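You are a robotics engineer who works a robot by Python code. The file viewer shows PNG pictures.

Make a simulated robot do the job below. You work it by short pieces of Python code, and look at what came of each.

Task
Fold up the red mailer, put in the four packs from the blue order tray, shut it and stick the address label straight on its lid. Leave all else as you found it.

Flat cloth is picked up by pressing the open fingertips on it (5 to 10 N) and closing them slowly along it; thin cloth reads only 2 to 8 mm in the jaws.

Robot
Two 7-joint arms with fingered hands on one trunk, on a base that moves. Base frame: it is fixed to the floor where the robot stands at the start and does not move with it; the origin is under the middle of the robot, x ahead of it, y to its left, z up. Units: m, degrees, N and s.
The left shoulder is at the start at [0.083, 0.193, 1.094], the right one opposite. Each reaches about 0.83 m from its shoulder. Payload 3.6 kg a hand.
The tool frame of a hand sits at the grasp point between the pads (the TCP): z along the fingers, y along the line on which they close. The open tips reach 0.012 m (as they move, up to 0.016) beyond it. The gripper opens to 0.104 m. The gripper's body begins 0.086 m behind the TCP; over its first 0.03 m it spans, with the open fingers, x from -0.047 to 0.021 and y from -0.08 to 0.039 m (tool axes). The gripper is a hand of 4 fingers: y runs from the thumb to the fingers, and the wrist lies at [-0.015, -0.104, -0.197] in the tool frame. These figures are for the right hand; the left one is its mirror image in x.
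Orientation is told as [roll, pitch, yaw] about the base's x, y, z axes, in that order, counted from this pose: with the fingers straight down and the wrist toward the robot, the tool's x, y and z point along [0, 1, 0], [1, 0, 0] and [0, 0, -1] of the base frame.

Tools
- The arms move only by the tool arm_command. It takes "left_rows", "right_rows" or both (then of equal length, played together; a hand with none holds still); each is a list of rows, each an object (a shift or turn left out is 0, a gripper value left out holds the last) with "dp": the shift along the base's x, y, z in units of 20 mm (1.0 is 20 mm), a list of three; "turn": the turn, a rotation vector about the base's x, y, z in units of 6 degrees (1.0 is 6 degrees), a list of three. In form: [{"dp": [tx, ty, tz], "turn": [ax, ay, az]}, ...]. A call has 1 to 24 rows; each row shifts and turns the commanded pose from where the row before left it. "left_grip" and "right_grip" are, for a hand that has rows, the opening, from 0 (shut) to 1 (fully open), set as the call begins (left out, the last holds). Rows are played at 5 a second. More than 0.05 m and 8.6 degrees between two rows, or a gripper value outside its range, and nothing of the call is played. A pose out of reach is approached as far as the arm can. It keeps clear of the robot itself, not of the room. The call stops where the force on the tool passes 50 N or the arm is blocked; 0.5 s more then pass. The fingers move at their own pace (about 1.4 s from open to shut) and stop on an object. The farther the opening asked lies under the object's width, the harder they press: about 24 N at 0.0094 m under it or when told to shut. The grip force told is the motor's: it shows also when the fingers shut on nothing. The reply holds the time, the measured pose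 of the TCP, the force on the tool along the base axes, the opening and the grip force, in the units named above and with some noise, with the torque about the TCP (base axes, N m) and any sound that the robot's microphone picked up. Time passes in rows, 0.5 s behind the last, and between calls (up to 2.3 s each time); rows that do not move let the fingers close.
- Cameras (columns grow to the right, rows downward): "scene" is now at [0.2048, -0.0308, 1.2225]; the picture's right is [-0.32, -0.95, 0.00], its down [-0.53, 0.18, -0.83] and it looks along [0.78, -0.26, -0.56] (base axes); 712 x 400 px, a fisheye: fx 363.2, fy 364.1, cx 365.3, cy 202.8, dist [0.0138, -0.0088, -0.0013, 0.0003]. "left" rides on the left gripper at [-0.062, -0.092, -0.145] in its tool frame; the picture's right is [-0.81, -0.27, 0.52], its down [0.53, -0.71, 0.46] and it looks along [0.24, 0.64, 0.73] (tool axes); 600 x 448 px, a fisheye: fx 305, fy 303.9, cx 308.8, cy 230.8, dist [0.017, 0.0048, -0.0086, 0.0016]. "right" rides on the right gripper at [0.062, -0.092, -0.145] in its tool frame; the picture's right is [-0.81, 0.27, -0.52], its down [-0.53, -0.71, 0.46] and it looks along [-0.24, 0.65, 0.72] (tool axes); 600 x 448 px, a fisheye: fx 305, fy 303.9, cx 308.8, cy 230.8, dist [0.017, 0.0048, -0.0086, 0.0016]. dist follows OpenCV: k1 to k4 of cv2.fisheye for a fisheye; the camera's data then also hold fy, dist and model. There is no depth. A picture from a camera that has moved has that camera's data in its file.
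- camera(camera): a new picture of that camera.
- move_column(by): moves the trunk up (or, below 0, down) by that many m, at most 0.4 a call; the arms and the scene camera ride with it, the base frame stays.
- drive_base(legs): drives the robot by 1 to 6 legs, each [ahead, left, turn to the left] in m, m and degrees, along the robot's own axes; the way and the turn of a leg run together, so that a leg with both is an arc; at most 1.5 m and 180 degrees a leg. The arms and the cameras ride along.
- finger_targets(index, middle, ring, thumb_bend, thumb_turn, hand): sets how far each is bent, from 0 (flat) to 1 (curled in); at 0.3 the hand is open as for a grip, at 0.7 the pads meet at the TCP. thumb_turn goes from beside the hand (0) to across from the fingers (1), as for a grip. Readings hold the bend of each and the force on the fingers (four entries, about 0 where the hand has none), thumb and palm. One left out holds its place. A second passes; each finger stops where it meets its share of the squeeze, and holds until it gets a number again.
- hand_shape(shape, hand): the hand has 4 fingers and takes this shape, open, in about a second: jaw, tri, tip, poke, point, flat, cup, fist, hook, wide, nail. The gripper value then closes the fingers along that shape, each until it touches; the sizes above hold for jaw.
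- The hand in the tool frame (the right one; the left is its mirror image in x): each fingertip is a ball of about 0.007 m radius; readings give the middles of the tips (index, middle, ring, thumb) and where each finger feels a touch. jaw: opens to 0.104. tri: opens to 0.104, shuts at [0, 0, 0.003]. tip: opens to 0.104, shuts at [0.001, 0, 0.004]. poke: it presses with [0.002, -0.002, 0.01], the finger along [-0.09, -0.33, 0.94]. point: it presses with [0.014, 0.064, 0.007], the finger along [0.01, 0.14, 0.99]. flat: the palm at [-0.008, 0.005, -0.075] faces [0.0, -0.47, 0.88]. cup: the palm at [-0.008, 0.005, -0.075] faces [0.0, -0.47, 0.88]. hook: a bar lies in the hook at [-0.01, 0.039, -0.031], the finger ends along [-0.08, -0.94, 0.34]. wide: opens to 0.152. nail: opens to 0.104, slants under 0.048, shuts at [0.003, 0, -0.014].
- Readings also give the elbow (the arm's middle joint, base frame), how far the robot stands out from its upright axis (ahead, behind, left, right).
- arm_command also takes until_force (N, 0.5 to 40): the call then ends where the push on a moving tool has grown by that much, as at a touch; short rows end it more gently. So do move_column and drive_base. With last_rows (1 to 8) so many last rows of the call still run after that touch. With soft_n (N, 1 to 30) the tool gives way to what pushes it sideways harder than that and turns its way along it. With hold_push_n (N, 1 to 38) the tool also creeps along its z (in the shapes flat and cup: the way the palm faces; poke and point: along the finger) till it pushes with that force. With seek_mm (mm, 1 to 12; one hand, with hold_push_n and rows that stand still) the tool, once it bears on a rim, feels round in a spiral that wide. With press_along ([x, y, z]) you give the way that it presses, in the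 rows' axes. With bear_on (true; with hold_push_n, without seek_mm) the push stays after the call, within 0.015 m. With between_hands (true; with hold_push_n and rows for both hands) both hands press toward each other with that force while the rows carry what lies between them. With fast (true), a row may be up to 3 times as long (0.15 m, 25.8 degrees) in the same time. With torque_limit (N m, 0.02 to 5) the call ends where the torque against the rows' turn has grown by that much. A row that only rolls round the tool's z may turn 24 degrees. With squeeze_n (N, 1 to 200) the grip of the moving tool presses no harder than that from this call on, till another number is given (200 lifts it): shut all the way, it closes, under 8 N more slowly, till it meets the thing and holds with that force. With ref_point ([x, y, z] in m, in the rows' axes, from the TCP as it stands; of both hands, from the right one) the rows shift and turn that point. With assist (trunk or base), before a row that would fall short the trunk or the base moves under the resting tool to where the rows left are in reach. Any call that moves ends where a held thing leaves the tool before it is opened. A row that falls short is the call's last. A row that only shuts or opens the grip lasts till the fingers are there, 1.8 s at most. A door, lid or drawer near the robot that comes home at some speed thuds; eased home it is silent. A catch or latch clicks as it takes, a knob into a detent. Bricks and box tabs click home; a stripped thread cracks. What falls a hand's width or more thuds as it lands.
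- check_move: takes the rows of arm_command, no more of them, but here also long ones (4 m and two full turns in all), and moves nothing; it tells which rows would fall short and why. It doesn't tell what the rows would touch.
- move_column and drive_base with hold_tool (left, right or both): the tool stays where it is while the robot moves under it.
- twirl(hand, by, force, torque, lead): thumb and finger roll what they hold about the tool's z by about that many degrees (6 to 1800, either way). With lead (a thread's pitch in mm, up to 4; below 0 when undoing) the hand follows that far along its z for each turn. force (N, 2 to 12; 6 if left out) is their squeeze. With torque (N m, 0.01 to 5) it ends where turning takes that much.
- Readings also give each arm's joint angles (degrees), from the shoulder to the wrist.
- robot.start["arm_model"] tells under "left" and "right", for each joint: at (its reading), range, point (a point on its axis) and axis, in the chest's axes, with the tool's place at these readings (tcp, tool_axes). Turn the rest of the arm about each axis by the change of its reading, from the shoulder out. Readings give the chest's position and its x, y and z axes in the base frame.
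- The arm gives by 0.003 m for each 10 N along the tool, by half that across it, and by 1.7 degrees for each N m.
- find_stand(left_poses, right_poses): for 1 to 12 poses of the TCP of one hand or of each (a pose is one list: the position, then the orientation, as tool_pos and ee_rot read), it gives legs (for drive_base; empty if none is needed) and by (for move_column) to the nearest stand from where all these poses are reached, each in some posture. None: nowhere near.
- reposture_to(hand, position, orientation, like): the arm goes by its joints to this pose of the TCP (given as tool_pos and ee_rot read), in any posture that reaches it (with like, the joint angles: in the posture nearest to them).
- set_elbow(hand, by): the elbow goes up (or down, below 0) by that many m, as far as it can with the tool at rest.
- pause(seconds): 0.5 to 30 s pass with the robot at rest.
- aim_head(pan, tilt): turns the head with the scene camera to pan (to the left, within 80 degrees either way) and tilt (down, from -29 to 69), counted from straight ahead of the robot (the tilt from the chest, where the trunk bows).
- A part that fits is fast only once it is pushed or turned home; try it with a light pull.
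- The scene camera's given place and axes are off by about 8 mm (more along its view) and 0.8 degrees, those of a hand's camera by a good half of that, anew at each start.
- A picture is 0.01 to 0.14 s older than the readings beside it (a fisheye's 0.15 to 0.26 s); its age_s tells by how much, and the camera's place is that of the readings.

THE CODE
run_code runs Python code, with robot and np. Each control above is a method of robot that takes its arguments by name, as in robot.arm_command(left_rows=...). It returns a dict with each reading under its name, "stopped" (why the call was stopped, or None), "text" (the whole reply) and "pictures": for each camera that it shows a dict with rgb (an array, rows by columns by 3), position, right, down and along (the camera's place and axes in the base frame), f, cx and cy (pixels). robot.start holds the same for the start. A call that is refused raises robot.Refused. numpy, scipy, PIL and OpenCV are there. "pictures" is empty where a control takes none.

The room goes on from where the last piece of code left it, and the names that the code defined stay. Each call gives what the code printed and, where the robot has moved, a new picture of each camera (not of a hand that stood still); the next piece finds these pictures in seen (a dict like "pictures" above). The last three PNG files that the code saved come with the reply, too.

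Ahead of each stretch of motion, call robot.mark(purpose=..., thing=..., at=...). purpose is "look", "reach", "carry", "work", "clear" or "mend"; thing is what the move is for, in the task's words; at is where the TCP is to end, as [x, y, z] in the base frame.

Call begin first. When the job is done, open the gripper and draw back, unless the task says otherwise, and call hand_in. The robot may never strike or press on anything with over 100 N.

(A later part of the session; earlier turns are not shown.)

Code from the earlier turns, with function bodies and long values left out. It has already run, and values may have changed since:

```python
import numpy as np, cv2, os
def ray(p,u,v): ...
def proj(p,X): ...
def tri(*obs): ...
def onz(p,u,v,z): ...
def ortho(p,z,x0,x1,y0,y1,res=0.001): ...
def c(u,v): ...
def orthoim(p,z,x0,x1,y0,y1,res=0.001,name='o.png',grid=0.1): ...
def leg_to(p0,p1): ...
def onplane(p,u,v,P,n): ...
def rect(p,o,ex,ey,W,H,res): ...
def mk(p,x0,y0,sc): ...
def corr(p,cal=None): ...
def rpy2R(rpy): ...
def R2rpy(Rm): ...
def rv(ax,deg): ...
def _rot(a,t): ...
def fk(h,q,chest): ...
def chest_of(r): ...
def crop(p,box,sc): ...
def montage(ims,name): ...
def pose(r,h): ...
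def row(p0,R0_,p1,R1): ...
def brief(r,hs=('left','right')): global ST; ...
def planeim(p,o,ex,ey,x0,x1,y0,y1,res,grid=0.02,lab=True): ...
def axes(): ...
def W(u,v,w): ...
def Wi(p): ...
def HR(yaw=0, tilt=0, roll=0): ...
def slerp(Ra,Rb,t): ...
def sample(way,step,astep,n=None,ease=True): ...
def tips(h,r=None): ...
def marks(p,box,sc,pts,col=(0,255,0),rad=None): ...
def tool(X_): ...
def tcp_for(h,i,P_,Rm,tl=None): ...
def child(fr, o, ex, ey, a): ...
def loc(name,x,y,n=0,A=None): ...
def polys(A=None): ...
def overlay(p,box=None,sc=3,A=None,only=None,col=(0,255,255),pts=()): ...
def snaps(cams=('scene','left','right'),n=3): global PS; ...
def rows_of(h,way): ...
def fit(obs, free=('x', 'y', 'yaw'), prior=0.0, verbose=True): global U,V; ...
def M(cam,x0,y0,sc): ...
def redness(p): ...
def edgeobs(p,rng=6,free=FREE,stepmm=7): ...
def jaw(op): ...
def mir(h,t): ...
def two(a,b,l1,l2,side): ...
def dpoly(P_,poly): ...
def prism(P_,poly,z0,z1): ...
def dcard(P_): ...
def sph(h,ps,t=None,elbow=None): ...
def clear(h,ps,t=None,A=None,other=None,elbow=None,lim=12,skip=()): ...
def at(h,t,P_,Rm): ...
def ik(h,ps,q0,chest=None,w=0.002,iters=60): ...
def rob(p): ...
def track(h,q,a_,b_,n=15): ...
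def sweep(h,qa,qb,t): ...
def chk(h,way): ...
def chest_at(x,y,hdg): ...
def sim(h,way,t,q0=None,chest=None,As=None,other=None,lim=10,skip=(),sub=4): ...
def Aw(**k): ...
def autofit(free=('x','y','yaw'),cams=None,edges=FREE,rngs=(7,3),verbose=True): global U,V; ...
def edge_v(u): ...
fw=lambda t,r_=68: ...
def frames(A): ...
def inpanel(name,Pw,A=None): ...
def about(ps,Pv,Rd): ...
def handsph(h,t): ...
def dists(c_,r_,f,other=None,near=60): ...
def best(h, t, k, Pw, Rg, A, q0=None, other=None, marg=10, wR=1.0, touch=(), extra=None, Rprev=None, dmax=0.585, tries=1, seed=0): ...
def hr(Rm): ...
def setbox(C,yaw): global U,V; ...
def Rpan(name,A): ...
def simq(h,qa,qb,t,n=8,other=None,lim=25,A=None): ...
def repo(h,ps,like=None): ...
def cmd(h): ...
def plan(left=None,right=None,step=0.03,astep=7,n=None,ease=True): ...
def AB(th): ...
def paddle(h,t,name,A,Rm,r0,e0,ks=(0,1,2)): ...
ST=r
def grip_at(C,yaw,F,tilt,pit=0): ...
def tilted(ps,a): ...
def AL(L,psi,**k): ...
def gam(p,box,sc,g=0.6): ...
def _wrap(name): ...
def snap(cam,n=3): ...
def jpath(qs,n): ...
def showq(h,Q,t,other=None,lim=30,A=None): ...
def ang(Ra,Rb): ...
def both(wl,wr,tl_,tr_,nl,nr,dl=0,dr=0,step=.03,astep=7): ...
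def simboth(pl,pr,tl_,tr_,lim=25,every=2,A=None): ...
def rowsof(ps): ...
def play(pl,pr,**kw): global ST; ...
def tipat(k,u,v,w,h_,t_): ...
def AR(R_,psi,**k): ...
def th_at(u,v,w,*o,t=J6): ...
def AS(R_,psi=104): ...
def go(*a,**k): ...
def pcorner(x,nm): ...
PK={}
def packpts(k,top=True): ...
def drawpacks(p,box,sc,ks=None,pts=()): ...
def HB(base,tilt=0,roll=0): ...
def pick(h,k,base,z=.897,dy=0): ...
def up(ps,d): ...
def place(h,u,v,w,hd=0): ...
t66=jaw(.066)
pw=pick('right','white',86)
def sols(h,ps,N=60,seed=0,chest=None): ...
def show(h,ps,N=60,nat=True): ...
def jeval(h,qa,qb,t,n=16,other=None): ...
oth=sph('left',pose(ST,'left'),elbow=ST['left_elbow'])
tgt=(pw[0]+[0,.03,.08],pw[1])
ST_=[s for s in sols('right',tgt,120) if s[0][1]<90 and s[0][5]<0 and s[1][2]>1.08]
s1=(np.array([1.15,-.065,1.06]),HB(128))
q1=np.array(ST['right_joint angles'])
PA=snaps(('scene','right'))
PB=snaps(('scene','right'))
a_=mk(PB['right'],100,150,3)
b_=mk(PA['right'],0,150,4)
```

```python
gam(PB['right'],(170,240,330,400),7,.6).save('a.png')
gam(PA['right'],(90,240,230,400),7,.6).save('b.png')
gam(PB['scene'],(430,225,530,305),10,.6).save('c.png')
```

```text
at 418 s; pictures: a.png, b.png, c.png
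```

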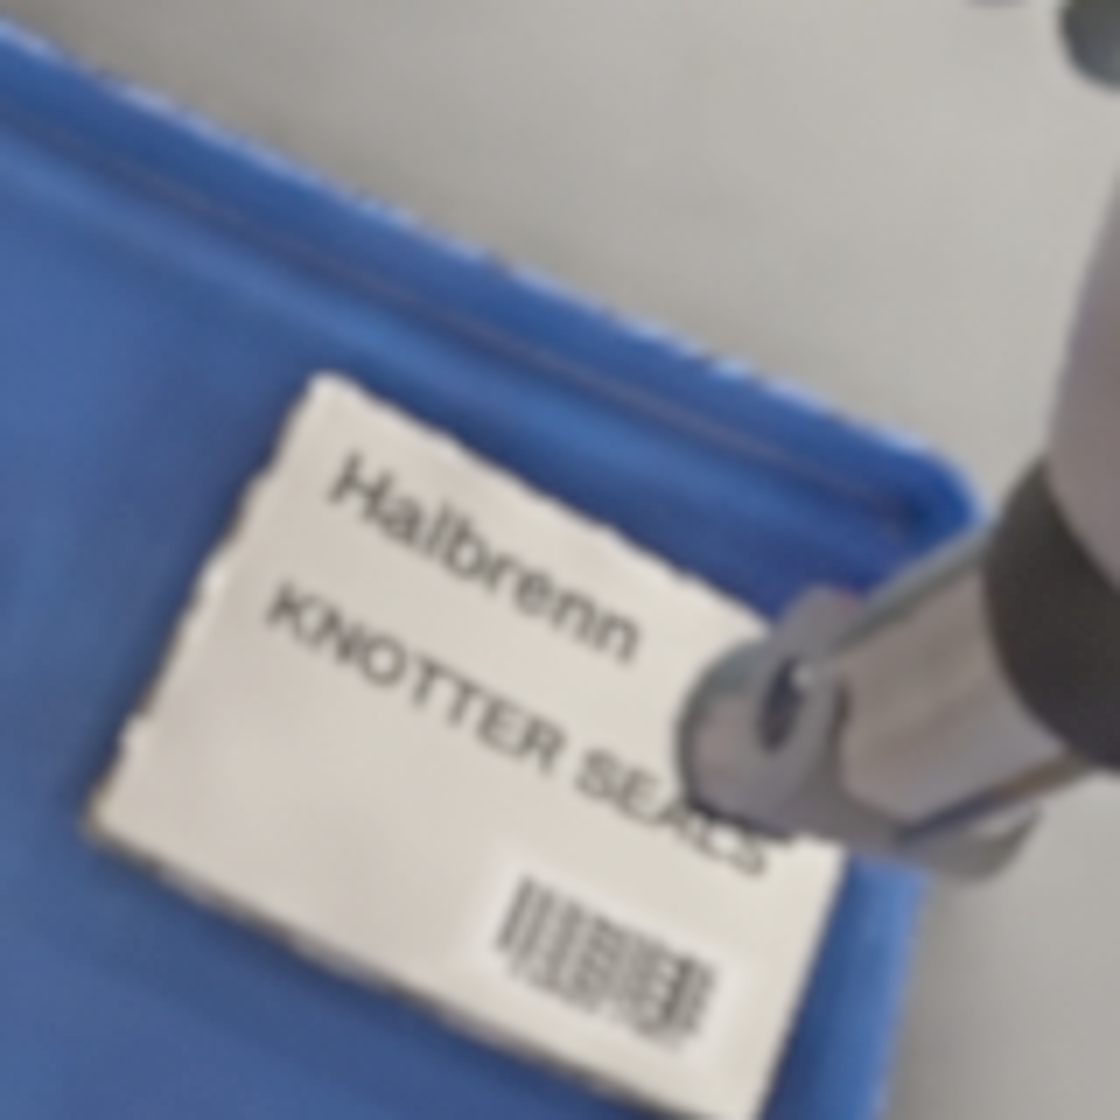

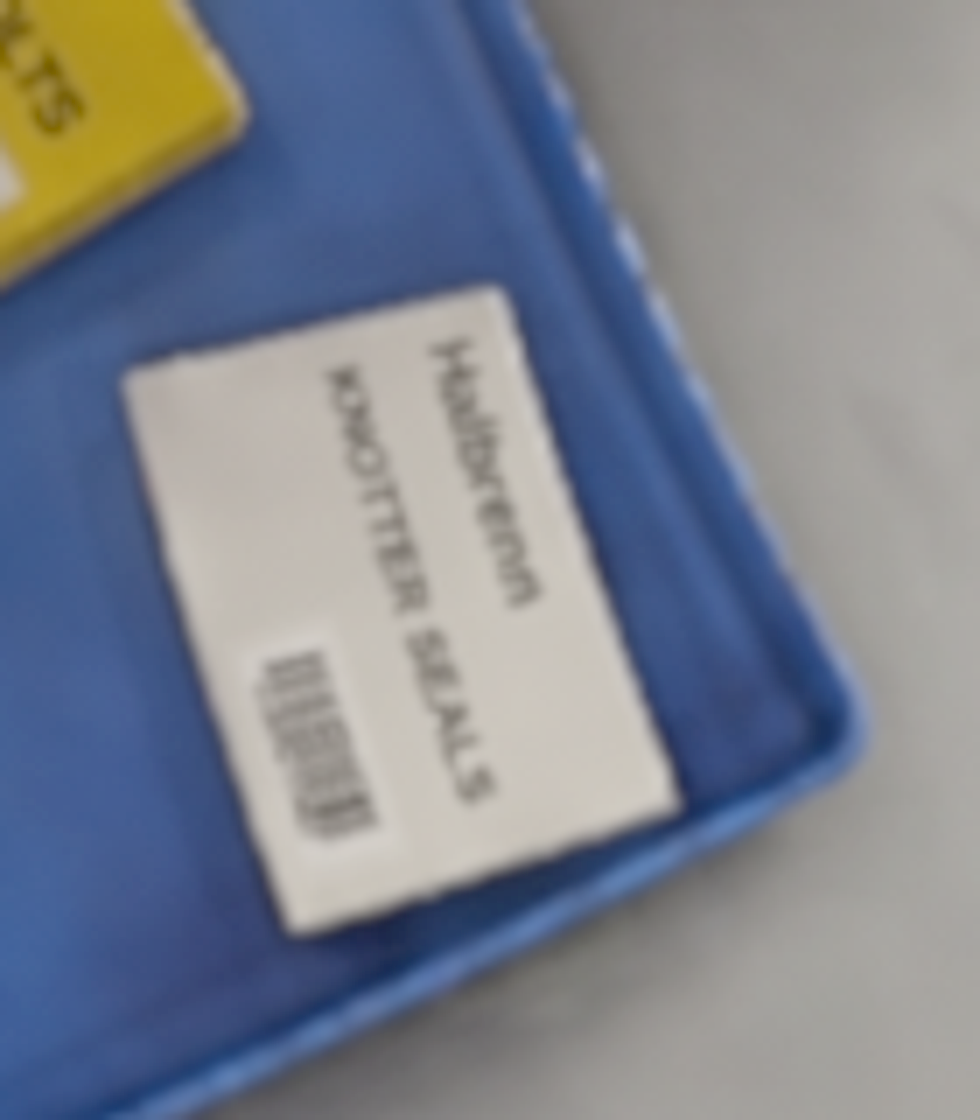

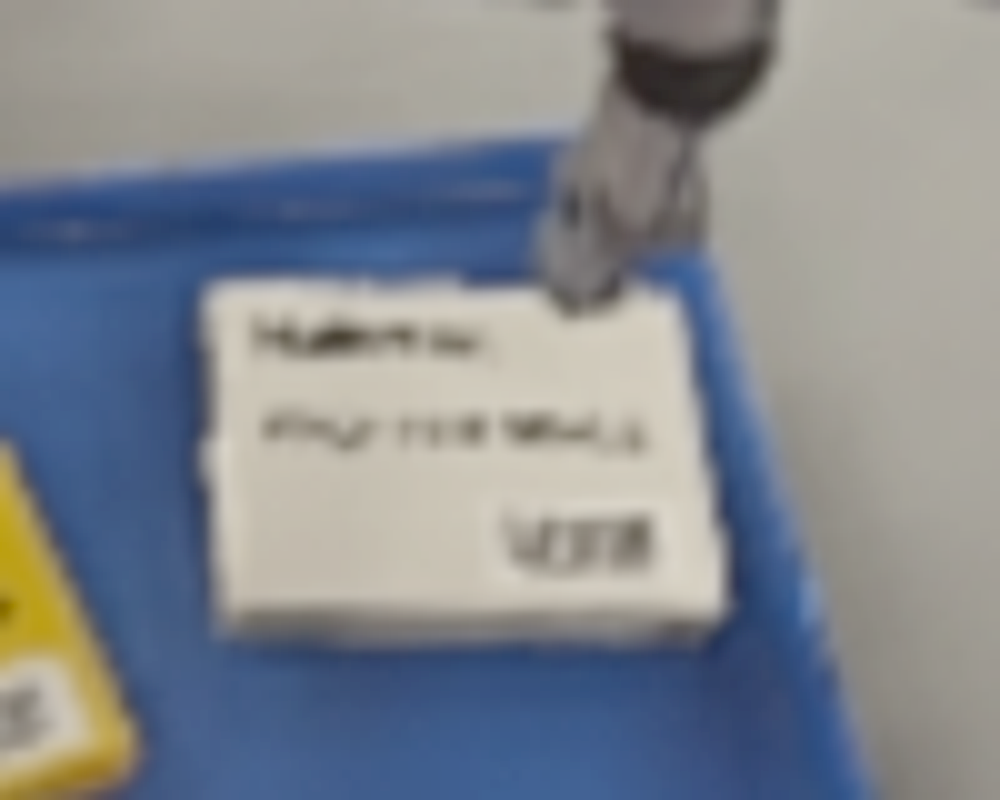

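```python
PK['white'][:2]=[1.113,-.1375]
pw=pick('right','white',86,dy=.0025)
print(chk('right',[up(pw,.04),pw]))
go(right=[(pw[0]+[0,.004,.05],pw[1]),up(pw,.02)],step=.022,quiet=True)
r=go(right=[pw],step=.005,until_force=3,ease=False)
print(tips('right').round(4))
PC=snaps(('right',))
drawpacks(PC['right'],(150,150,450,448),3.5,pts=list(tips('right'))).save('a.png')
```

```text
every row is in reach
t 420.7 stopped None
right [1.1124, -0.1394, 0.8975] [0.1, 0.0, 86.1] F [-0.7, 0.1, 0.1] T [0.02, 0.03, -0.02] w 0.0679 0.0 jaw ff [0.0, 0.1, 0.0, 0.0, 0.0, 0.0]
   q [20.4, 61.7, -46.0, 135.7, 8.9, -76.3, 75.5] elbow [1.3787, -0.3755, 1.1273]
  >> right joints allow a turn about the tool's z of: [40.0, -260.0]
  >> stops so far: 1
[[ 1.1098 -0.0978  0.8933]
 [ 1.1266 -0.1     0.8933]
 [ 1.1429 -0.0983  0.8977]
 [ 1.1096 -0.1809  0.8943]]
Traceback (most recent call last):
  File "code234", line 8, in <module>
    drawpacks(PC['right'],(150,150,450,448),3.5,pts=list(tips('right'))).save('a.png')
    ~~~~~~~~~^^^^^^^^^^^^^^^^^^^^^^^^^^^^^^^^^^^^^^^^^^^^^^^^^^^^^^^^^^^
  File "code219", line 3, in drawpacks
    im=gam(p,box,sc,.8);d=ImageDraw.Draw(im);pc_=corr(p)
  File "code147", line 2, in gam
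    im=crop(p,box,sc);a=np.array(im)/255.;return Image.fromarray((a**g*255).astype(np.uint8))
  File "code13", line 3, in crop
    im=Image.fromarray(p['rgb']).crop(box);return im.resize((im.width*sc,im.height*sc),Image.BICUBIC)
                                                  ~~~~~~~~~^^^^^^^^^^^^^^^^^^^^^^^^^^^^^^^^^^^^^^^^^^
TypeError: 'float' object cannot be interpreted as an integer
at 421 s; pictures: scene, right
```

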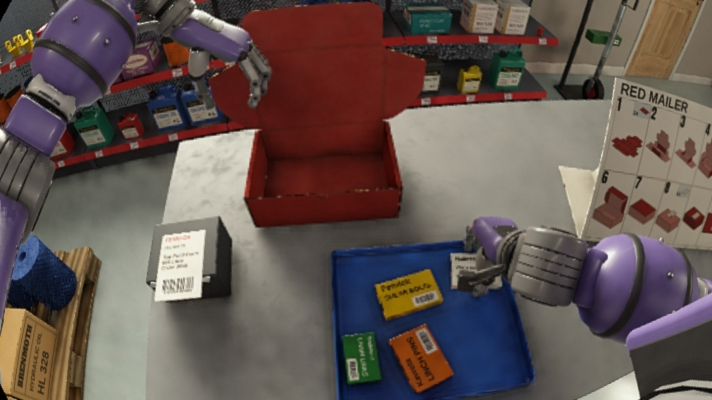

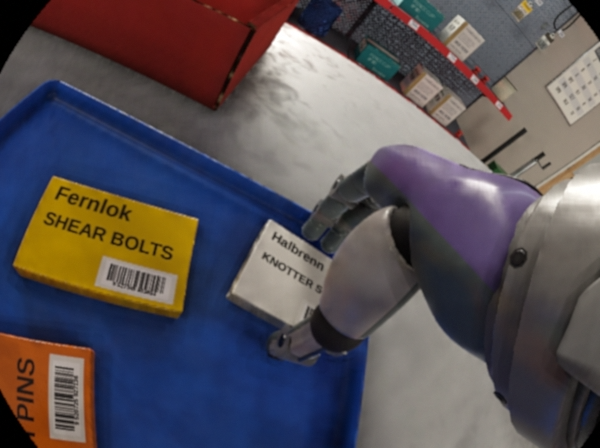

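```python
PC_W=PC
r=robot.arm_command(right_rows=[{'dp':[0,0,0]}]*2,right_grip=0,squeeze_n=12);brief(r,['right'])
pl1=place('right',50,4,14,0)
p0=pose(ST,'right')
wayW=[(p0[0]+[0,.002,.03],p0[1]),(np.array([1.075,-.095,.995]),HB(88)),(W(95,-35,128),HB(92)),up(pl1,.105),up(pl1,.015)]
print(chk('right',wayW+[pl1]));q=sim('right',wayW+[pl1],jaw(.056),lim=25,other=sph('left',pose(ST,'left'),elbow=ST['left_elbow']))
```

```text
t 422.0 stopped None
right [1.1122, -0.1395, 0.8977] [0.1, 0.0, 86.1] F [0.5, -0.6, 0.6] T [0.02, -0.03, 0.0] w 0.0518 12.5 jaw ff [5.7, 2.9, 2.1, 0.0, 10.7, 0.0]
   q [20.4, 61.7, -45.9, 135.7, 8.9, -76.3, 75.5] elbow [1.3787, -0.3755, 1.1273]
  >> right_touch: [[0.0065, 0.0271, 0.0036], [-0.0099, 0.0279, 0.0036], [-0.0272, 0.0258, 0.0021], [0.0016, -0.0297, 0.0032]]
  >> right joints allow a turn about the tool's z of: [40.0, -260.0]
  >> stops so far: 1
every row is in reach
0 [ 23  63 -44 140  13 -80  75] err 0 d 0.261 [ 1.38 -0.37  1.14] {'t2-tray': 18, 'f1-tray': 24, 'f0-tray': 25, 't3-tray': 16, 't1-tray': 14, 't0-tray': 16}
1 [ 39  53 -42 139  25 -95  66] err 0 d 0.266 [ 1.34 -0.31  1.12] {}
2 [ 59  28 -49 109  24 -95  55] err 0 d 0.398 [ 1.22 -0.21  1.1 ] {}
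3 [ 64  19 -52  95  22 -89  52] err 0 d 0.449 [ 1.17 -0.19  1.11] {'f1-lid': 14, 'f2-lid': 11, 'f0-lid': 14}
4 [ 57  19 -56  87  16 -77  54] err 0 d 0.475 [ 1.17 -0.22  1.08] {'t2-base': 22, 't3-base': 19, 't1-base': 18, 't0-base': 19, 'th-F': 24, 'f1-B': 15, 'f2-B': 11, 'f0-B': 14, 'f1-lid': 22, 'f2-lid': 18, 'f0-lid': 21, 't2-table': 24, 't3-table': 21, 't1-table': 20, 't0-table': 21}
5 [ 56  18 -57  86  15 -74  54] err 0 d 0.481 [ 1.17 -0.22  1.08] {'t2-base': 7, 'f1-base': 12, 'f2-base': 16, 'f0-base': 13, 'th-base': 15, 't3-base': 4, 't1-base': 3, 't0-base': 4, 'th-F': 24, 'f1-B': 15, 'f2-B': 11, 'f0-B': 14, 'palm-Rc': 24, 'palm-Ri': 23, 't2-table': 9, 'f1-table': 14, 'f2-table': 18, 'f0-table': 15, 'th-table': 17, 't3-table': 6, 't1-table': 5, 't0-table': 6}
at 422 s; pictures: scene, right
```

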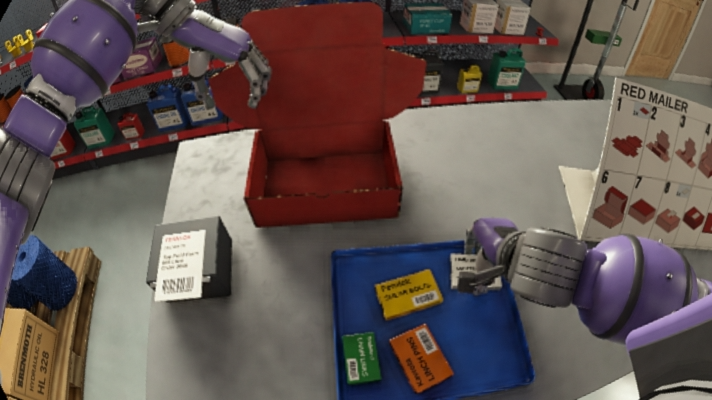

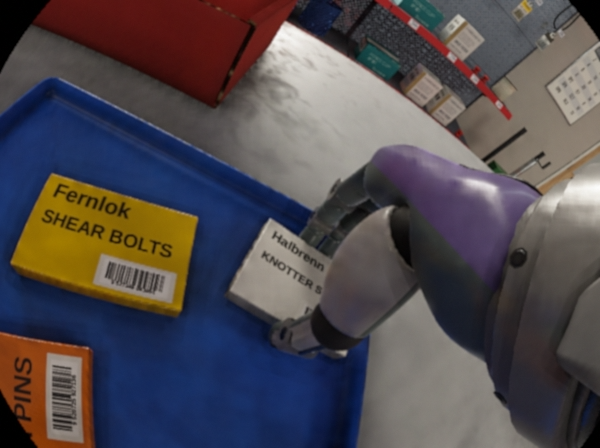

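```python
pl1=place('right',50,0,13.5,0)
robot.mark(purpose='carry',thing='white pack into the red mailer',at=[float(x) for x in pl1[0]])
wayW=[(p0[0]+[0,.002,.03],p0[1]),(np.array([1.075,-.095,.995]),HB(88)),(W(95,-35,128),HB(92)),(W(58,-5,122),HR(0)),up(pl1,.09),up(pl1,.014)]
r=go(right=wayW,step=.03,still=2)
PD=snaps(('scene','right'))
overlay(PD['right'],None,2).save('a.png')
```

```text
t 425.8 stopped None
right [0.9167, 0.0571, 0.9093] [-0.1, -0.2, 94.4] F [0.2, -0.2, -0.4] T [-0.02, 0.01, -0.05] w 0.0508 12.0 jaw ff [6.2, 3.8, 1.9, 0.0, 12.0, 0.0]
   q [57.0, 19.1, -56.8, 87.9, 15.9, -76.8, 54.7] elbow [1.1693, -0.2155, 1.0822]
  >> right_touch: [[0.0056, 0.0275, 0.0036], [-0.011, 0.0271, 0.0039], [-0.0269, 0.0271, 0.0025], [0.0, -0.0303, 0.0029]]
  >> right joints allow a turn about the tool's z of: [70.0, -110.0]
  >> stops so far: 1
at 426 s; pictures: scene, right, a.png
```

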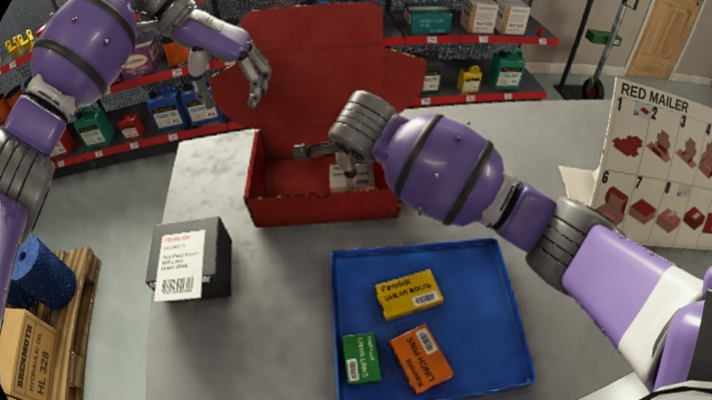

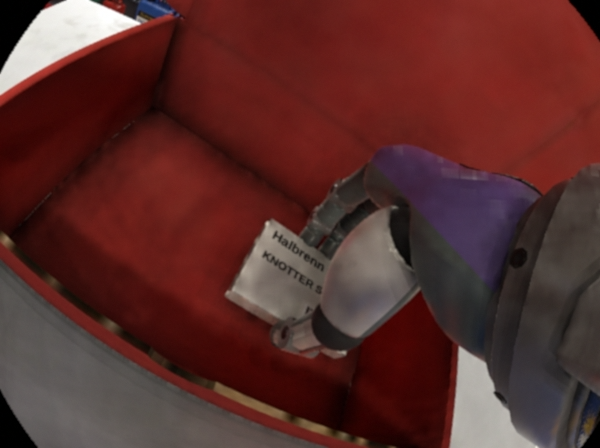

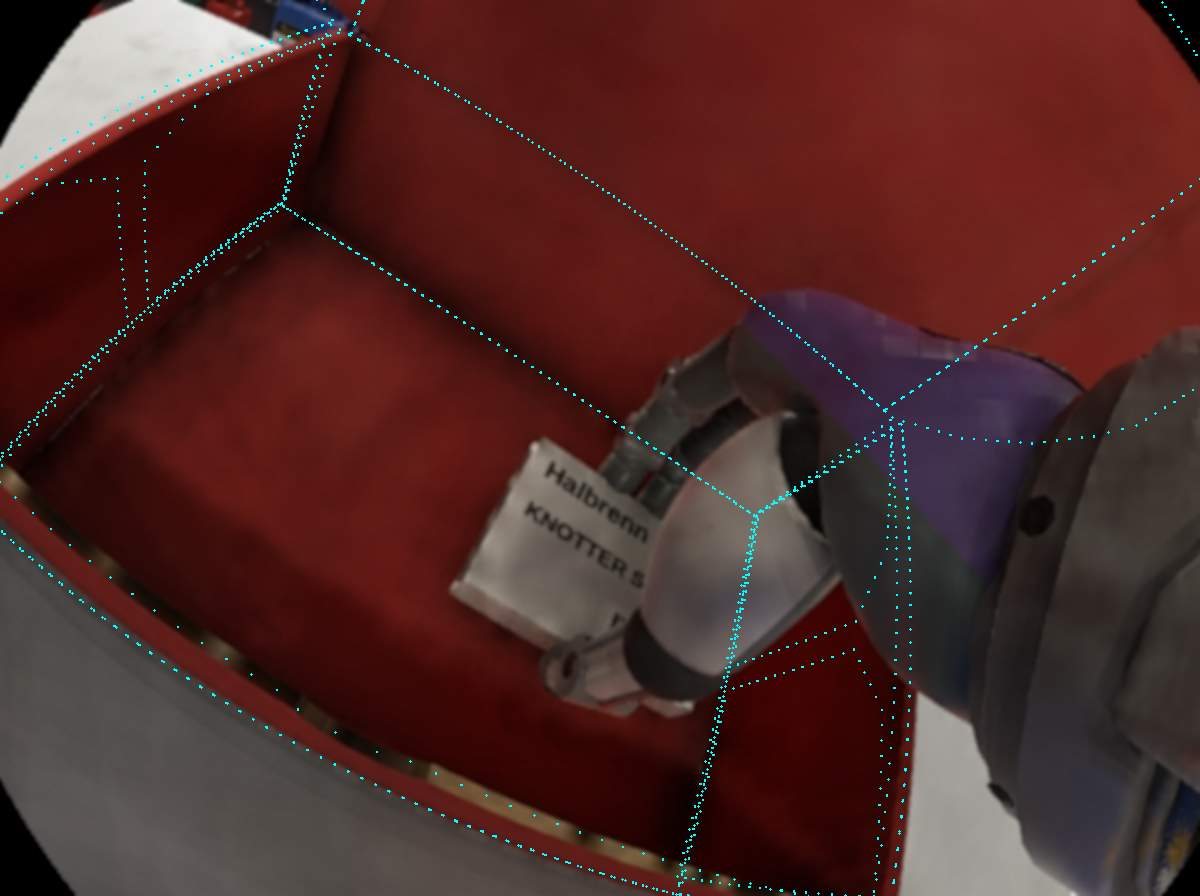

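```python
r=go(right=[up(pl1,-.003)],step=.005,until_force=2,ease=False)
print(Wi(pose(ST,'right')[0]))
# refine yellow from the close view taken at the white pick
c_=mk(corr(PC_W['right']),0,0,1)
for nm,pp in (('TL',(54,177)),('TR',(199,218)),('BR',(183,311)),('BL',(13,263))):
    print(nm,onz(*c_(*pp),.899).round(4))
print(packpts('yellow').round(4))
drawpacks(PC_W['right'],(0,150,260,448),4).save('a.png')
py=pick('right','yellow',106)
wayY=[up(pl1,.1),(W(70,-40,125),HR(2)),(py[0]+[-.005,.05,.1],py[1]),(py[0]+[0,.012,.05],py[1]),up(py,.02)]
print(chk('right',wayY+[py]));q=sim('right',wayY+[py],jaw(.068),lim=20)
```

```text
t 427.4 stopped stopped in row 4 (right hand): the force on the tool changed by as much as was asked; the commanded pose now lies on the row's line, as far along as the tool got
right [0.9133, 0.0558, 0.8968] [-0.1, 0.2, 94.9] F [1.3, 0.2, 0.9] T [0.05, -0.04, -0.01] w 0.0508 11.7 jaw ff [6.2, 3.9, 2.2, 0.0, 12.0, 0.0]
   q [56.2, 18.8, -57.1, 86.2, 15.6, -74.9, 54.2] elbow [1.1694, -0.2182, 1.0769]
  >> right_touch: [[0.0058, 0.0281, 0.0043], [-0.0112, 0.0267, 0.0039], [-0.0275, 0.0266, 0.0023], [0.0001, -0.0299, 0.0022]]
  >> right joints allow a turn about the tool's z of: [70.0, -110.0]
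  >> stops so far: 1
  >> stopped in row 4 (right hand): the force on the tool changed by as much as was asked; the commanded pose now lies on the row's line, as far along as the tool got
[44.5443  1.154  14.6   ]
TL [ 0.961  -0.1594  0.899 ]
TR [ 1.0439 -0.135   0.899 ]
BR [ 1.0585 -0.1861  0.899 ]
BL [ 0.9736 -0.2093  0.899 ]
[[ 0.9528 -0.1581  0.8995]
 [ 1.0385 -0.1335  0.8995]
 [ 1.0532 -0.1848  0.8995]
 [ 0.9675 -0.2094  0.8995]]
every row is in reach
0 [ 63  20 -53  96  22 -89  52] err 0 d 0.446 [ 1.17 -0.2   1.11] {'f1-lid': 16, 'f2-lid': 13, 'f0-lid': 15}
1 [ 60  26 -51 108  24 -93  53] err 0 d 0.399 [ 1.21 -0.21  1.1 ] {}
2 [ 45  45 -50 141  26 -94  57] err 0 d 0.259 [ 1.3  -0.29  1.1 ] {}
3 [ 35  48 -56 143  14 -88  60] err 0 d 0.249 [ 1.32 -0.32  1.08] {}
4 [ 31  48 -59 140   7 -84  62] err 0 d 0.259 [ 1.32 -0.34  1.08] {'t2-tray': 8, 'f1-tray': 13, 'f2-tray': 17, 'f0-tray': 14, 'th-tray': 16, 't3-tray': 5, 't1-tray': 4, 't0-tray': 5}
5 [ 29  48 -60 137   5 -80  62] err 0 d 0.273 [ 1.32 -0.35  1.08] {'t2-table': 10, 'f1-table': 15, 'f2-table': 19, 'f0-table': 16, 'th-table': 18, 't3-table': 7, 't1-table': 6, 't0-table': 7, 't2-tray': -7, 'f1-tray': -7, 'f2-tray': -3, 'f0-tray': -6, 'th-tray': -4, 't3-tray': -8, 't1-tray': -7, 't0-tray': -7}
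at 427 s; pictures: scene, right, a.png
```

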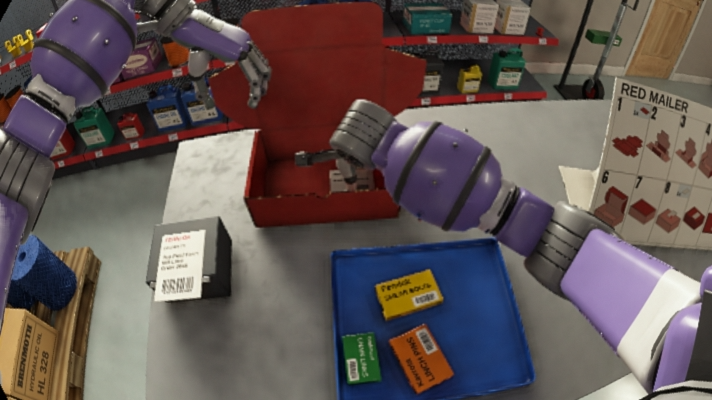

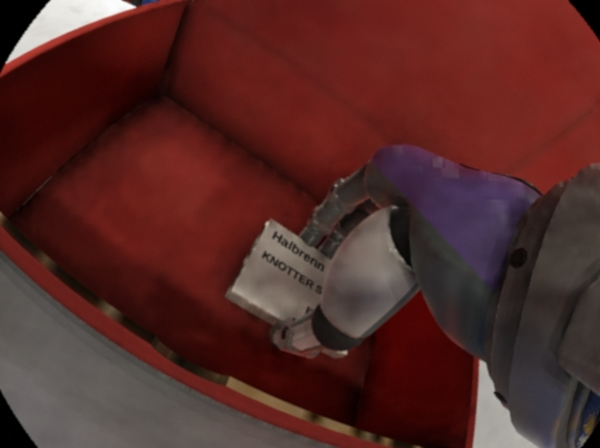

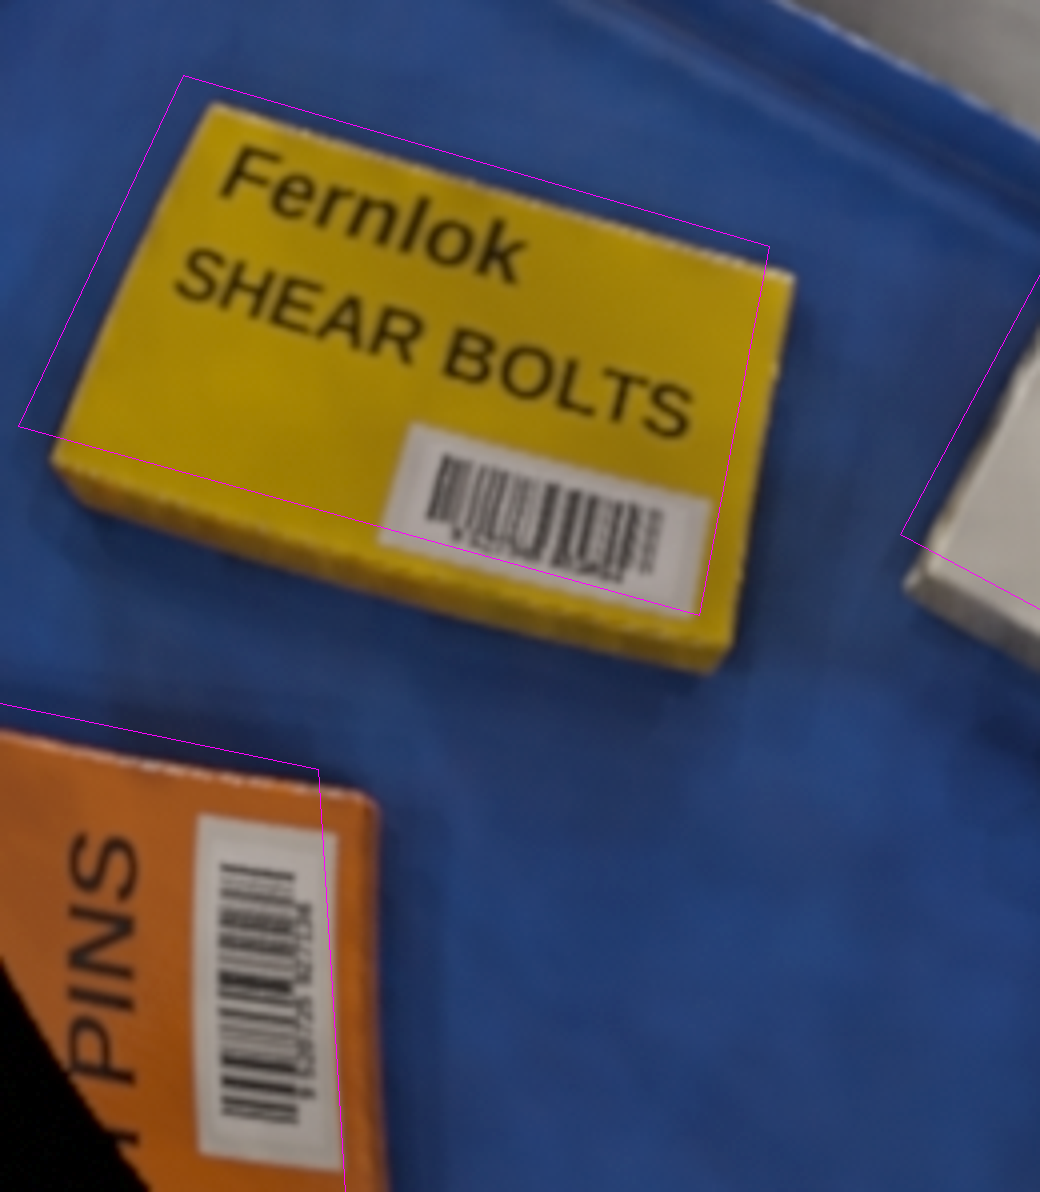

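```python
PK['yellow'][:2]=[1.006,-.172]
py=pick('right','yellow',106,dy=-.0015)
pW=pose(ST,'right')
robot.mark(purpose='clear',thing='white pack',at=[float(x) for x in up(pW,.1)[0]])
r=robot.arm_command(right_rows=[{'dp':[0,0,0]}],right_grip=.62);brief(r,['right'])
robot.mark(purpose='reach',thing='yellow pack in the blue order tray',at=[float(x) for x in py[0]])
wayY=[up(pW,.03),(W(48,-4,112),HR(0)),(W(70,-45,125),HR(2)),(W(105,-130,118),HR(7)),(py[0]+[-.002,.02,.055],py[1]),up(py,.02)]
r=go(right=wayY,step=.032)
PE=snaps(('scene','right'))
drawpacks(PE['right'],(100,150,450,448),3,pts=list(tips('right'))+list(tips('right')-[0,0,.015])).save('a.png')
```

```text
t 428.6 stopped None
right [0.9134, 0.0558, 0.8965] [-0.1, 0.3, 94.9] F [0.0, 0.8, 0.4] T [-0.02, -0.03, -0.05] w 0.0636 0.0 jaw ff [0.1, 0.1, 0.0, 0.1, 0.0, 0.0]
   q [56.2, 18.8, -57.0, 86.1, 15.7, -74.9, 54.2] elbow [1.1694, -0.2182, 1.0769]
  >> right joints allow a turn about the tool's z of: [70.0, -110.0]
  >> stops so far: 1
t 431.6 stopped None
right [1.0087, -0.1727, 0.916] [0.2, -0.5, 105.7] F [-0.9, -0.3, 0.0] T [-0.01, -0.03, 0.04] w 0.0638 0.1 jaw ff [0.1, 0.1, 0.1, 0.0, 0.0, 0.0]
   q [29.7, 50.0, -58.0, 141.0, 6.8, -82.6, 62.1] elbow [1.3309, -0.3446, 1.0795]
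  >> right joints allow a turn about the tool's z of: [60.0, -290.0]
  >> stops so far: 1
at 432 s; pictures: scene, right, a.png
```

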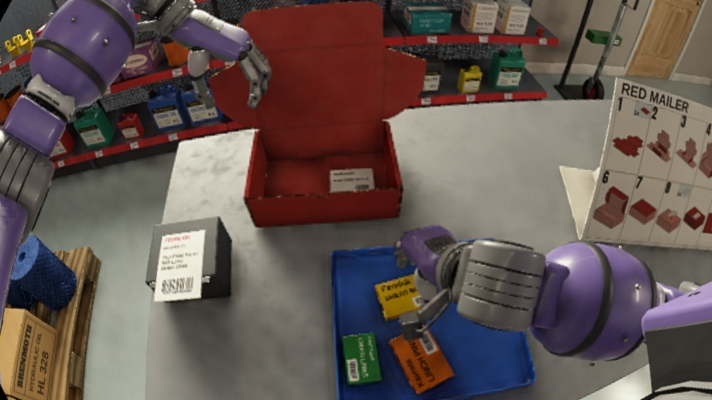

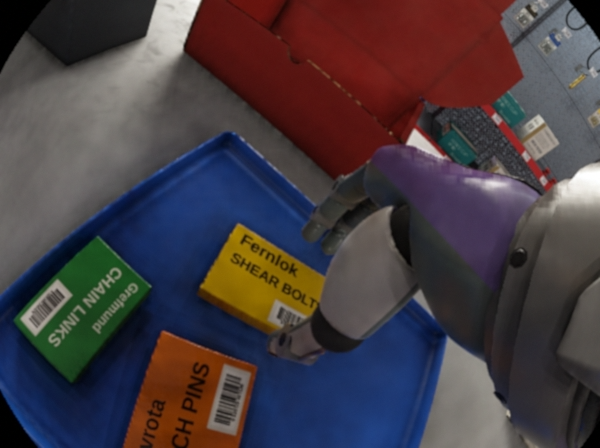

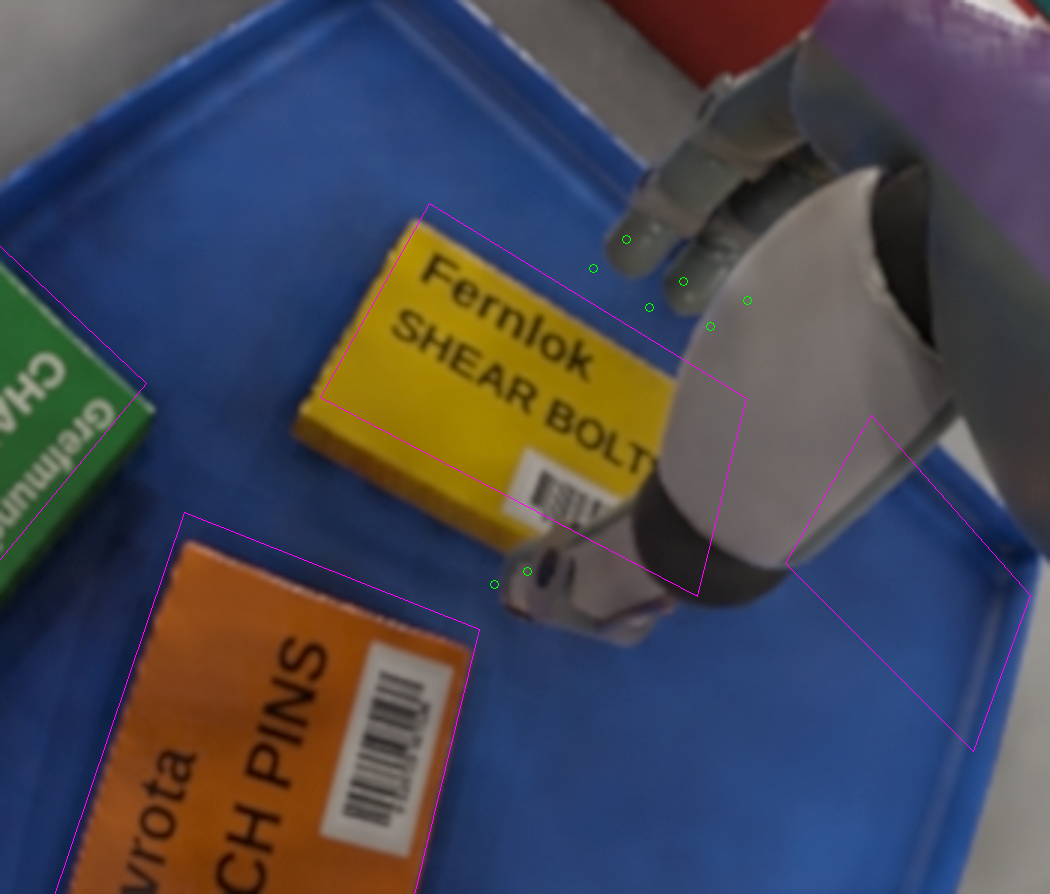

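```python
def intool(h,P,ps):return ((np.asarray(P)-ps[0])@ps[1]*1e3).round(1)
pc0=(np.array([1.1124,-.1394,.8975]),HB(86.1))
for nm,pp in (('wTL',(269,219)),('wBL',(229.5,293))):print(nm,intool('right',onz(*c_(*pp),.899),pc0))
e_=mk(corr(PE['right']),100,150,3);pe=pose(ST,'right')
for nm,pp in (('yTL',(415,219)),('yBL',(300,411)),('yT',(675,378)),('yB',(510,530)),('oTR',(470,650)),('oTL',(188,540))):
    X=onz(*e_(*pp),.899);print(nm,intool('right',X,pe),X.round(4))
print(intool('right',py[0],pe))
```

```text
wTL [33.2 26.3 -1.5]
wBL [ 34.2 -29.5  -1.5]
yTL [48.  22.2 17.4] [ 0.9563 -0.1642  0.899 ]
yBL [ 48.8 -30.   16.9] [ 0.9697 -0.2147  0.899 ]
yT [-22.3  22.5  17.1] [ 1.024  -0.1449  0.899 ]
yB [  2.1 -30.4  16.7] [ 1.0148 -0.2024  0.899 ]
oTR [  1.  -56.   16.5] [ 1.0228 -0.2268  0.899 ]
oTL [ 55.3 -62.2  16.7] [ 0.9722 -0.2474  0.899 ]
[ 4.4  2.7 19. ]
at 432 s; pictures: none, as the robot has not moved
```

```python
py=(pe[0]+pe[1]@np.array([.006,-.0028,0]),HB(105.7));py[0][2]=.8972
r=go(right=[up(py,.012),py],step=.005,until_force=3,ease=False)
if not r['stopped']:
    r=robot.arm_command(right_rows=[{'dp':[0,0,0]}],right_grip=0,squeeze_n=12);brief(r,['right'])
    p0=pose(ST,'right');pl2=place('right',47,1,28,0)
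    wayY2=[(p0[0]+[0,.004,.028],p0[1]),(p0[0]+[-.008,.05,.09],HB(104)),(W(80,-70,128),HR(4)),(W(53,-8,124),HR(0)),up(pl2,.075),up(pl2,.012)]
    print(chk('right',wayY2))
```

```text
t 433.0 stopped None
right [1.0024, -0.1776, 0.8984] [-0.1, 0.3, 105.8] F [0.6, -0.3, -0.2] T [-0.01, 0.01, -0.01] w 0.0638 0.0 jaw ff [0.0, 0.1, 0.0, 0.0, 0.0, 0.0]
   q [28.4, 48.1, -59.6, 138.4, 4.2, -81.7, 62.1] elbow [1.3207, -0.3511, 1.0723]
  >> right joints allow a turn about the tool's z of: [60.0, -290.0]
  >> stops so far: 1
t 434.5 stopped None
right [1.0026, -0.1775, 0.8983] [-0.1, 0.3, 105.8] F [0.3, 0.4, -0.5] T [0.01, 0.01, 0.0] w 0.0492 12.7 jaw ff [6.3, 3.7, 1.5, 0.0, 11.5, 0.0]
   q [28.4, 48.1, -59.6, 138.4, 4.3, -81.6, 62.1] elbow [1.3207, -0.3511, 1.0723]
  >> right_touch: [[0.0055, 0.0264, 0.0043], [-0.0116, 0.0262, 0.0035], [-0.0269, 0.0264, 0.0002], [0.0012, -0.0288, 0.0026]]
  >> right joints allow a turn about the tool's z of: [60.0, -290.0]
  >> stops so far: 1
every row is in reach
at 435 s; pictures: scene, right
```

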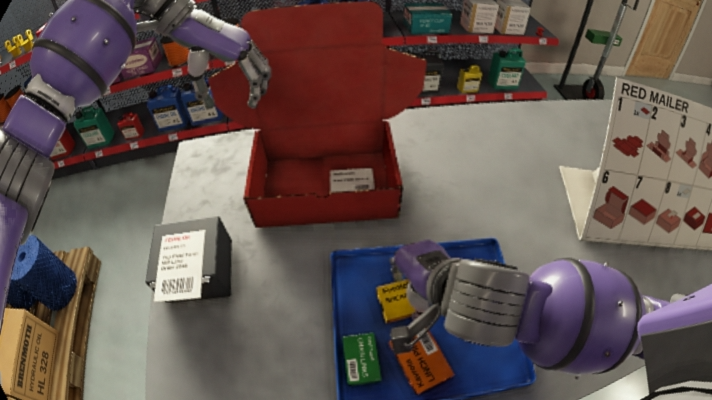

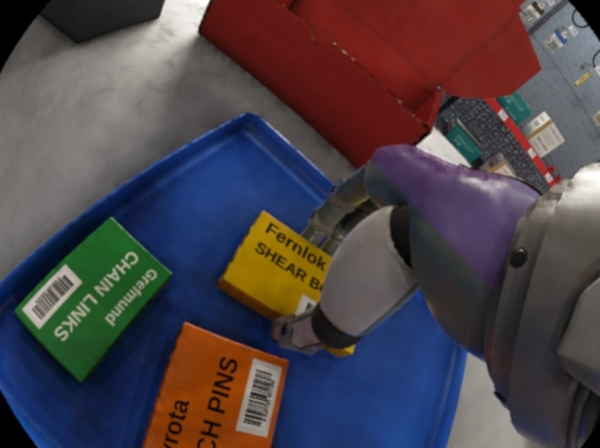

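```python
PF=snaps(('right',));pf=pose(ST,'right')
pl2=(np.array([.9160,.0560,.9115]),HR(0))
robot.mark(purpose='carry',thing='yellow pack into the red mailer',at=[float(x) for x in pl2[0]])
wayY2=[(p0[0]+[0,.004,.028],p0[1]),(p0[0]+[-.008,.05,.09],HB(104)),(W(80,-70,128),HR(4)),(W(53,-8,124),HR(0)),up(pl2,.075),up(pl2,.012)]
r=go(right=wayY2,step=.03,quiet=True)
r=go(right=[up(pl2,-.004)],step=.004,until_force=2,ease=False)
f_=mk(corr(PF['right']),0,0,1)
drawpacks(PF['right'],(0,200,320,448),4).save('a.png')
```

```text
t 438.9 stopped None
right [0.9156, 0.0542, 0.9091] [0.0, -0.3, 95.0] F [-0.1, -0.8, -1.0] T [0.0, 0.05, 0.05] w 0.0492 12.1 jaw ff [6.3, 3.5, 2.0, 0.1, 11.9, 0.0]
   q [55.8, 18.8, -55.3, 88.1, 15.1, -76.7, 53.2] elbow [1.1728, -0.2208, 1.0764]
  >> right_touch: [[0.0064, 0.0272, 0.0036], [-0.0116, 0.0255, 0.0041], [-0.027, 0.0261, 0.0005], [-0.001, -0.0277, 0.0029]]
  >> right joints allow a turn about the tool's z of: [70.0, -110.0]
  >> stops so far: 1
at 439 s; pictures: scene, right, a.png
```

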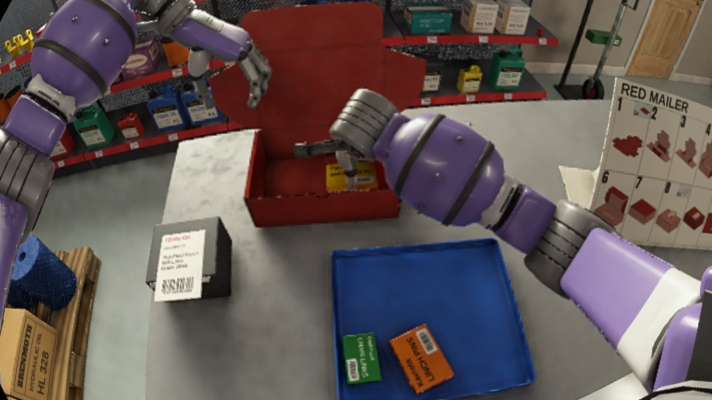

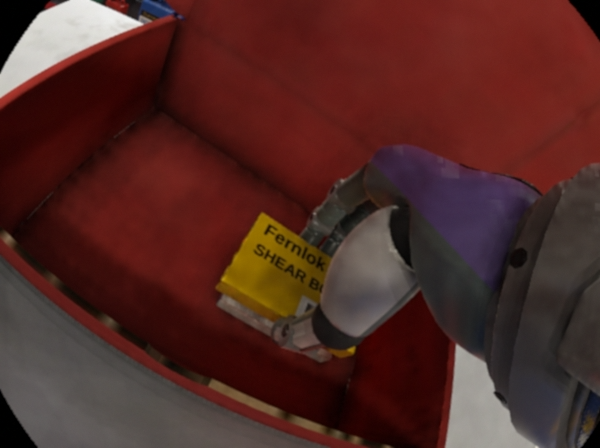

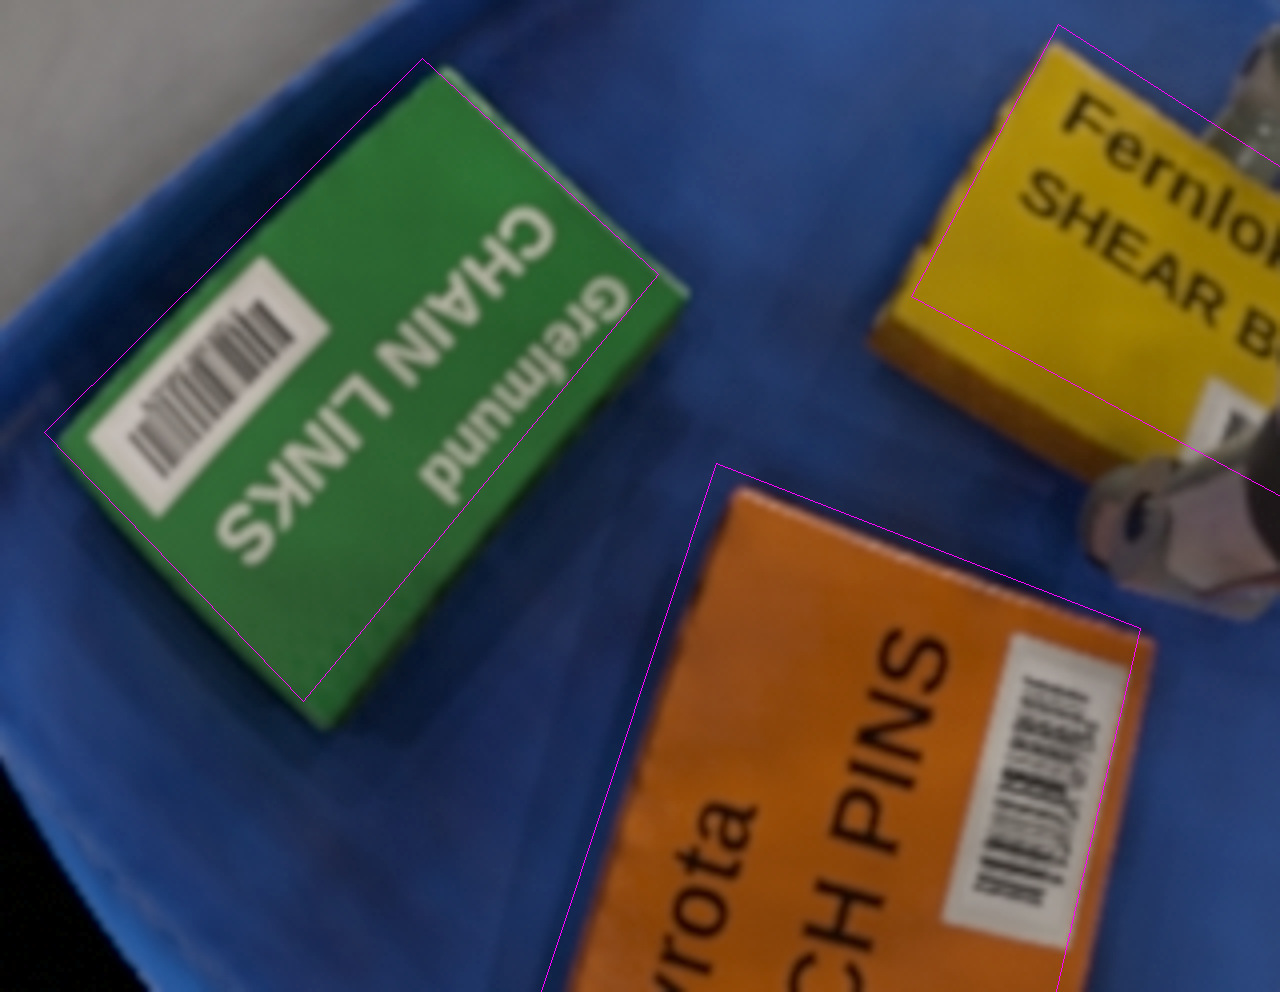

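```python
r=go(right=[up(pose(ST,'right'),-.005)],step=.002,until_force=2,ease=False)
f4=mk(corr(PF['right']),0,200,4)
G=np.array([onz(*f4(*pp),.897) for pp in ((445,68),(690,291),(322,728),(57,441))]);print(G.round(4),G.mean(0))
O=np.array([onz(*f4(*pp),.898) for pp in ((737,487),(1155,642),(1090,985),(575,985))]);print(O.round(4))
print(packpts('green').round(4),packpts('orange').round(4))
print(np.degrees(np.arctan2(*(G[0]-G[3])[1::-1])),np.degrees(np.arctan2(*(G[1]-G[2])[1::-1])),np.linalg.norm(G[0]-G[3]),np.linalg.norm(G[0]-G[1]),np.linalg.norm(O[0]-O[1]),np.degrees(np.arctan2(*(O[1]-O[0])[1::-1])))
```

```text
t 439.8 stopped stopped in row 2 (right hand): the force on the tool changed by as much as was asked; the commanded pose now lies on the row's line, as far along as the tool got
right [0.9155, 0.0543, 0.9088] [0.0, -0.2, 94.7] F [0.4, -0.2, 0.7] T [-0.07, 0.03, 0.0] w 0.0492 11.7 jaw ff [6.5, 3.3, 2.1, 0.0, 11.5, 0.0]
   q [55.8, 18.7, -55.2, 88.0, 15.1, -76.7, 53.2] elbow [1.1728, -0.2208, 1.0764]
  >> right_touch: [[0.0061, 0.026, 0.0042], [-0.0105, 0.0259, 0.0044], [-0.0262, 0.0253, -0.0003], [0.0, -0.0275, 0.0032]]
  >> right joints allow a turn about the tool's z of: [70.0, -110.0]
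  >> stops so far: 1
  >> stopped in row 2 (right hand): the force on the tool changed by as much as was asked; the commanded pose now lies on the row's line, as far along as the tool got
[[ 0.9068 -0.2358  0.897 ]
 [ 0.9505 -0.2306  0.897 ]
 [ 0.9581 -0.2999  0.897 ]
 [ 0.9139 -0.304   0.897 ]] [ 0.9323 -0.2675  0.897 ]
[[ 0.972  -0.2443  0.898 ]
 [ 1.0248 -0.222   0.898 ]
 [ 1.0439 -0.2641  0.898 ]
 [ 0.9961 -0.3013  0.898 ]]
[[ 0.9463 -0.2322  0.8971]
 [ 0.9546 -0.2994  0.8971]
 [ 0.9121 -0.3047  0.8971]
 [ 0.9038 -0.2374  0.8971]] [[ 0.9992 -0.3198  0.8992]
 [ 0.9683 -0.2443  0.8992]
 [ 1.0217 -0.2224  0.8992]
 [ 1.0527 -0.2979  0.8992]]
95.94083272245467 96.1912293398387 0.06858671744978298 0.04405298184800813 0.05736466969915888 22.866066308498443
at 440 s; pictures: scene
```

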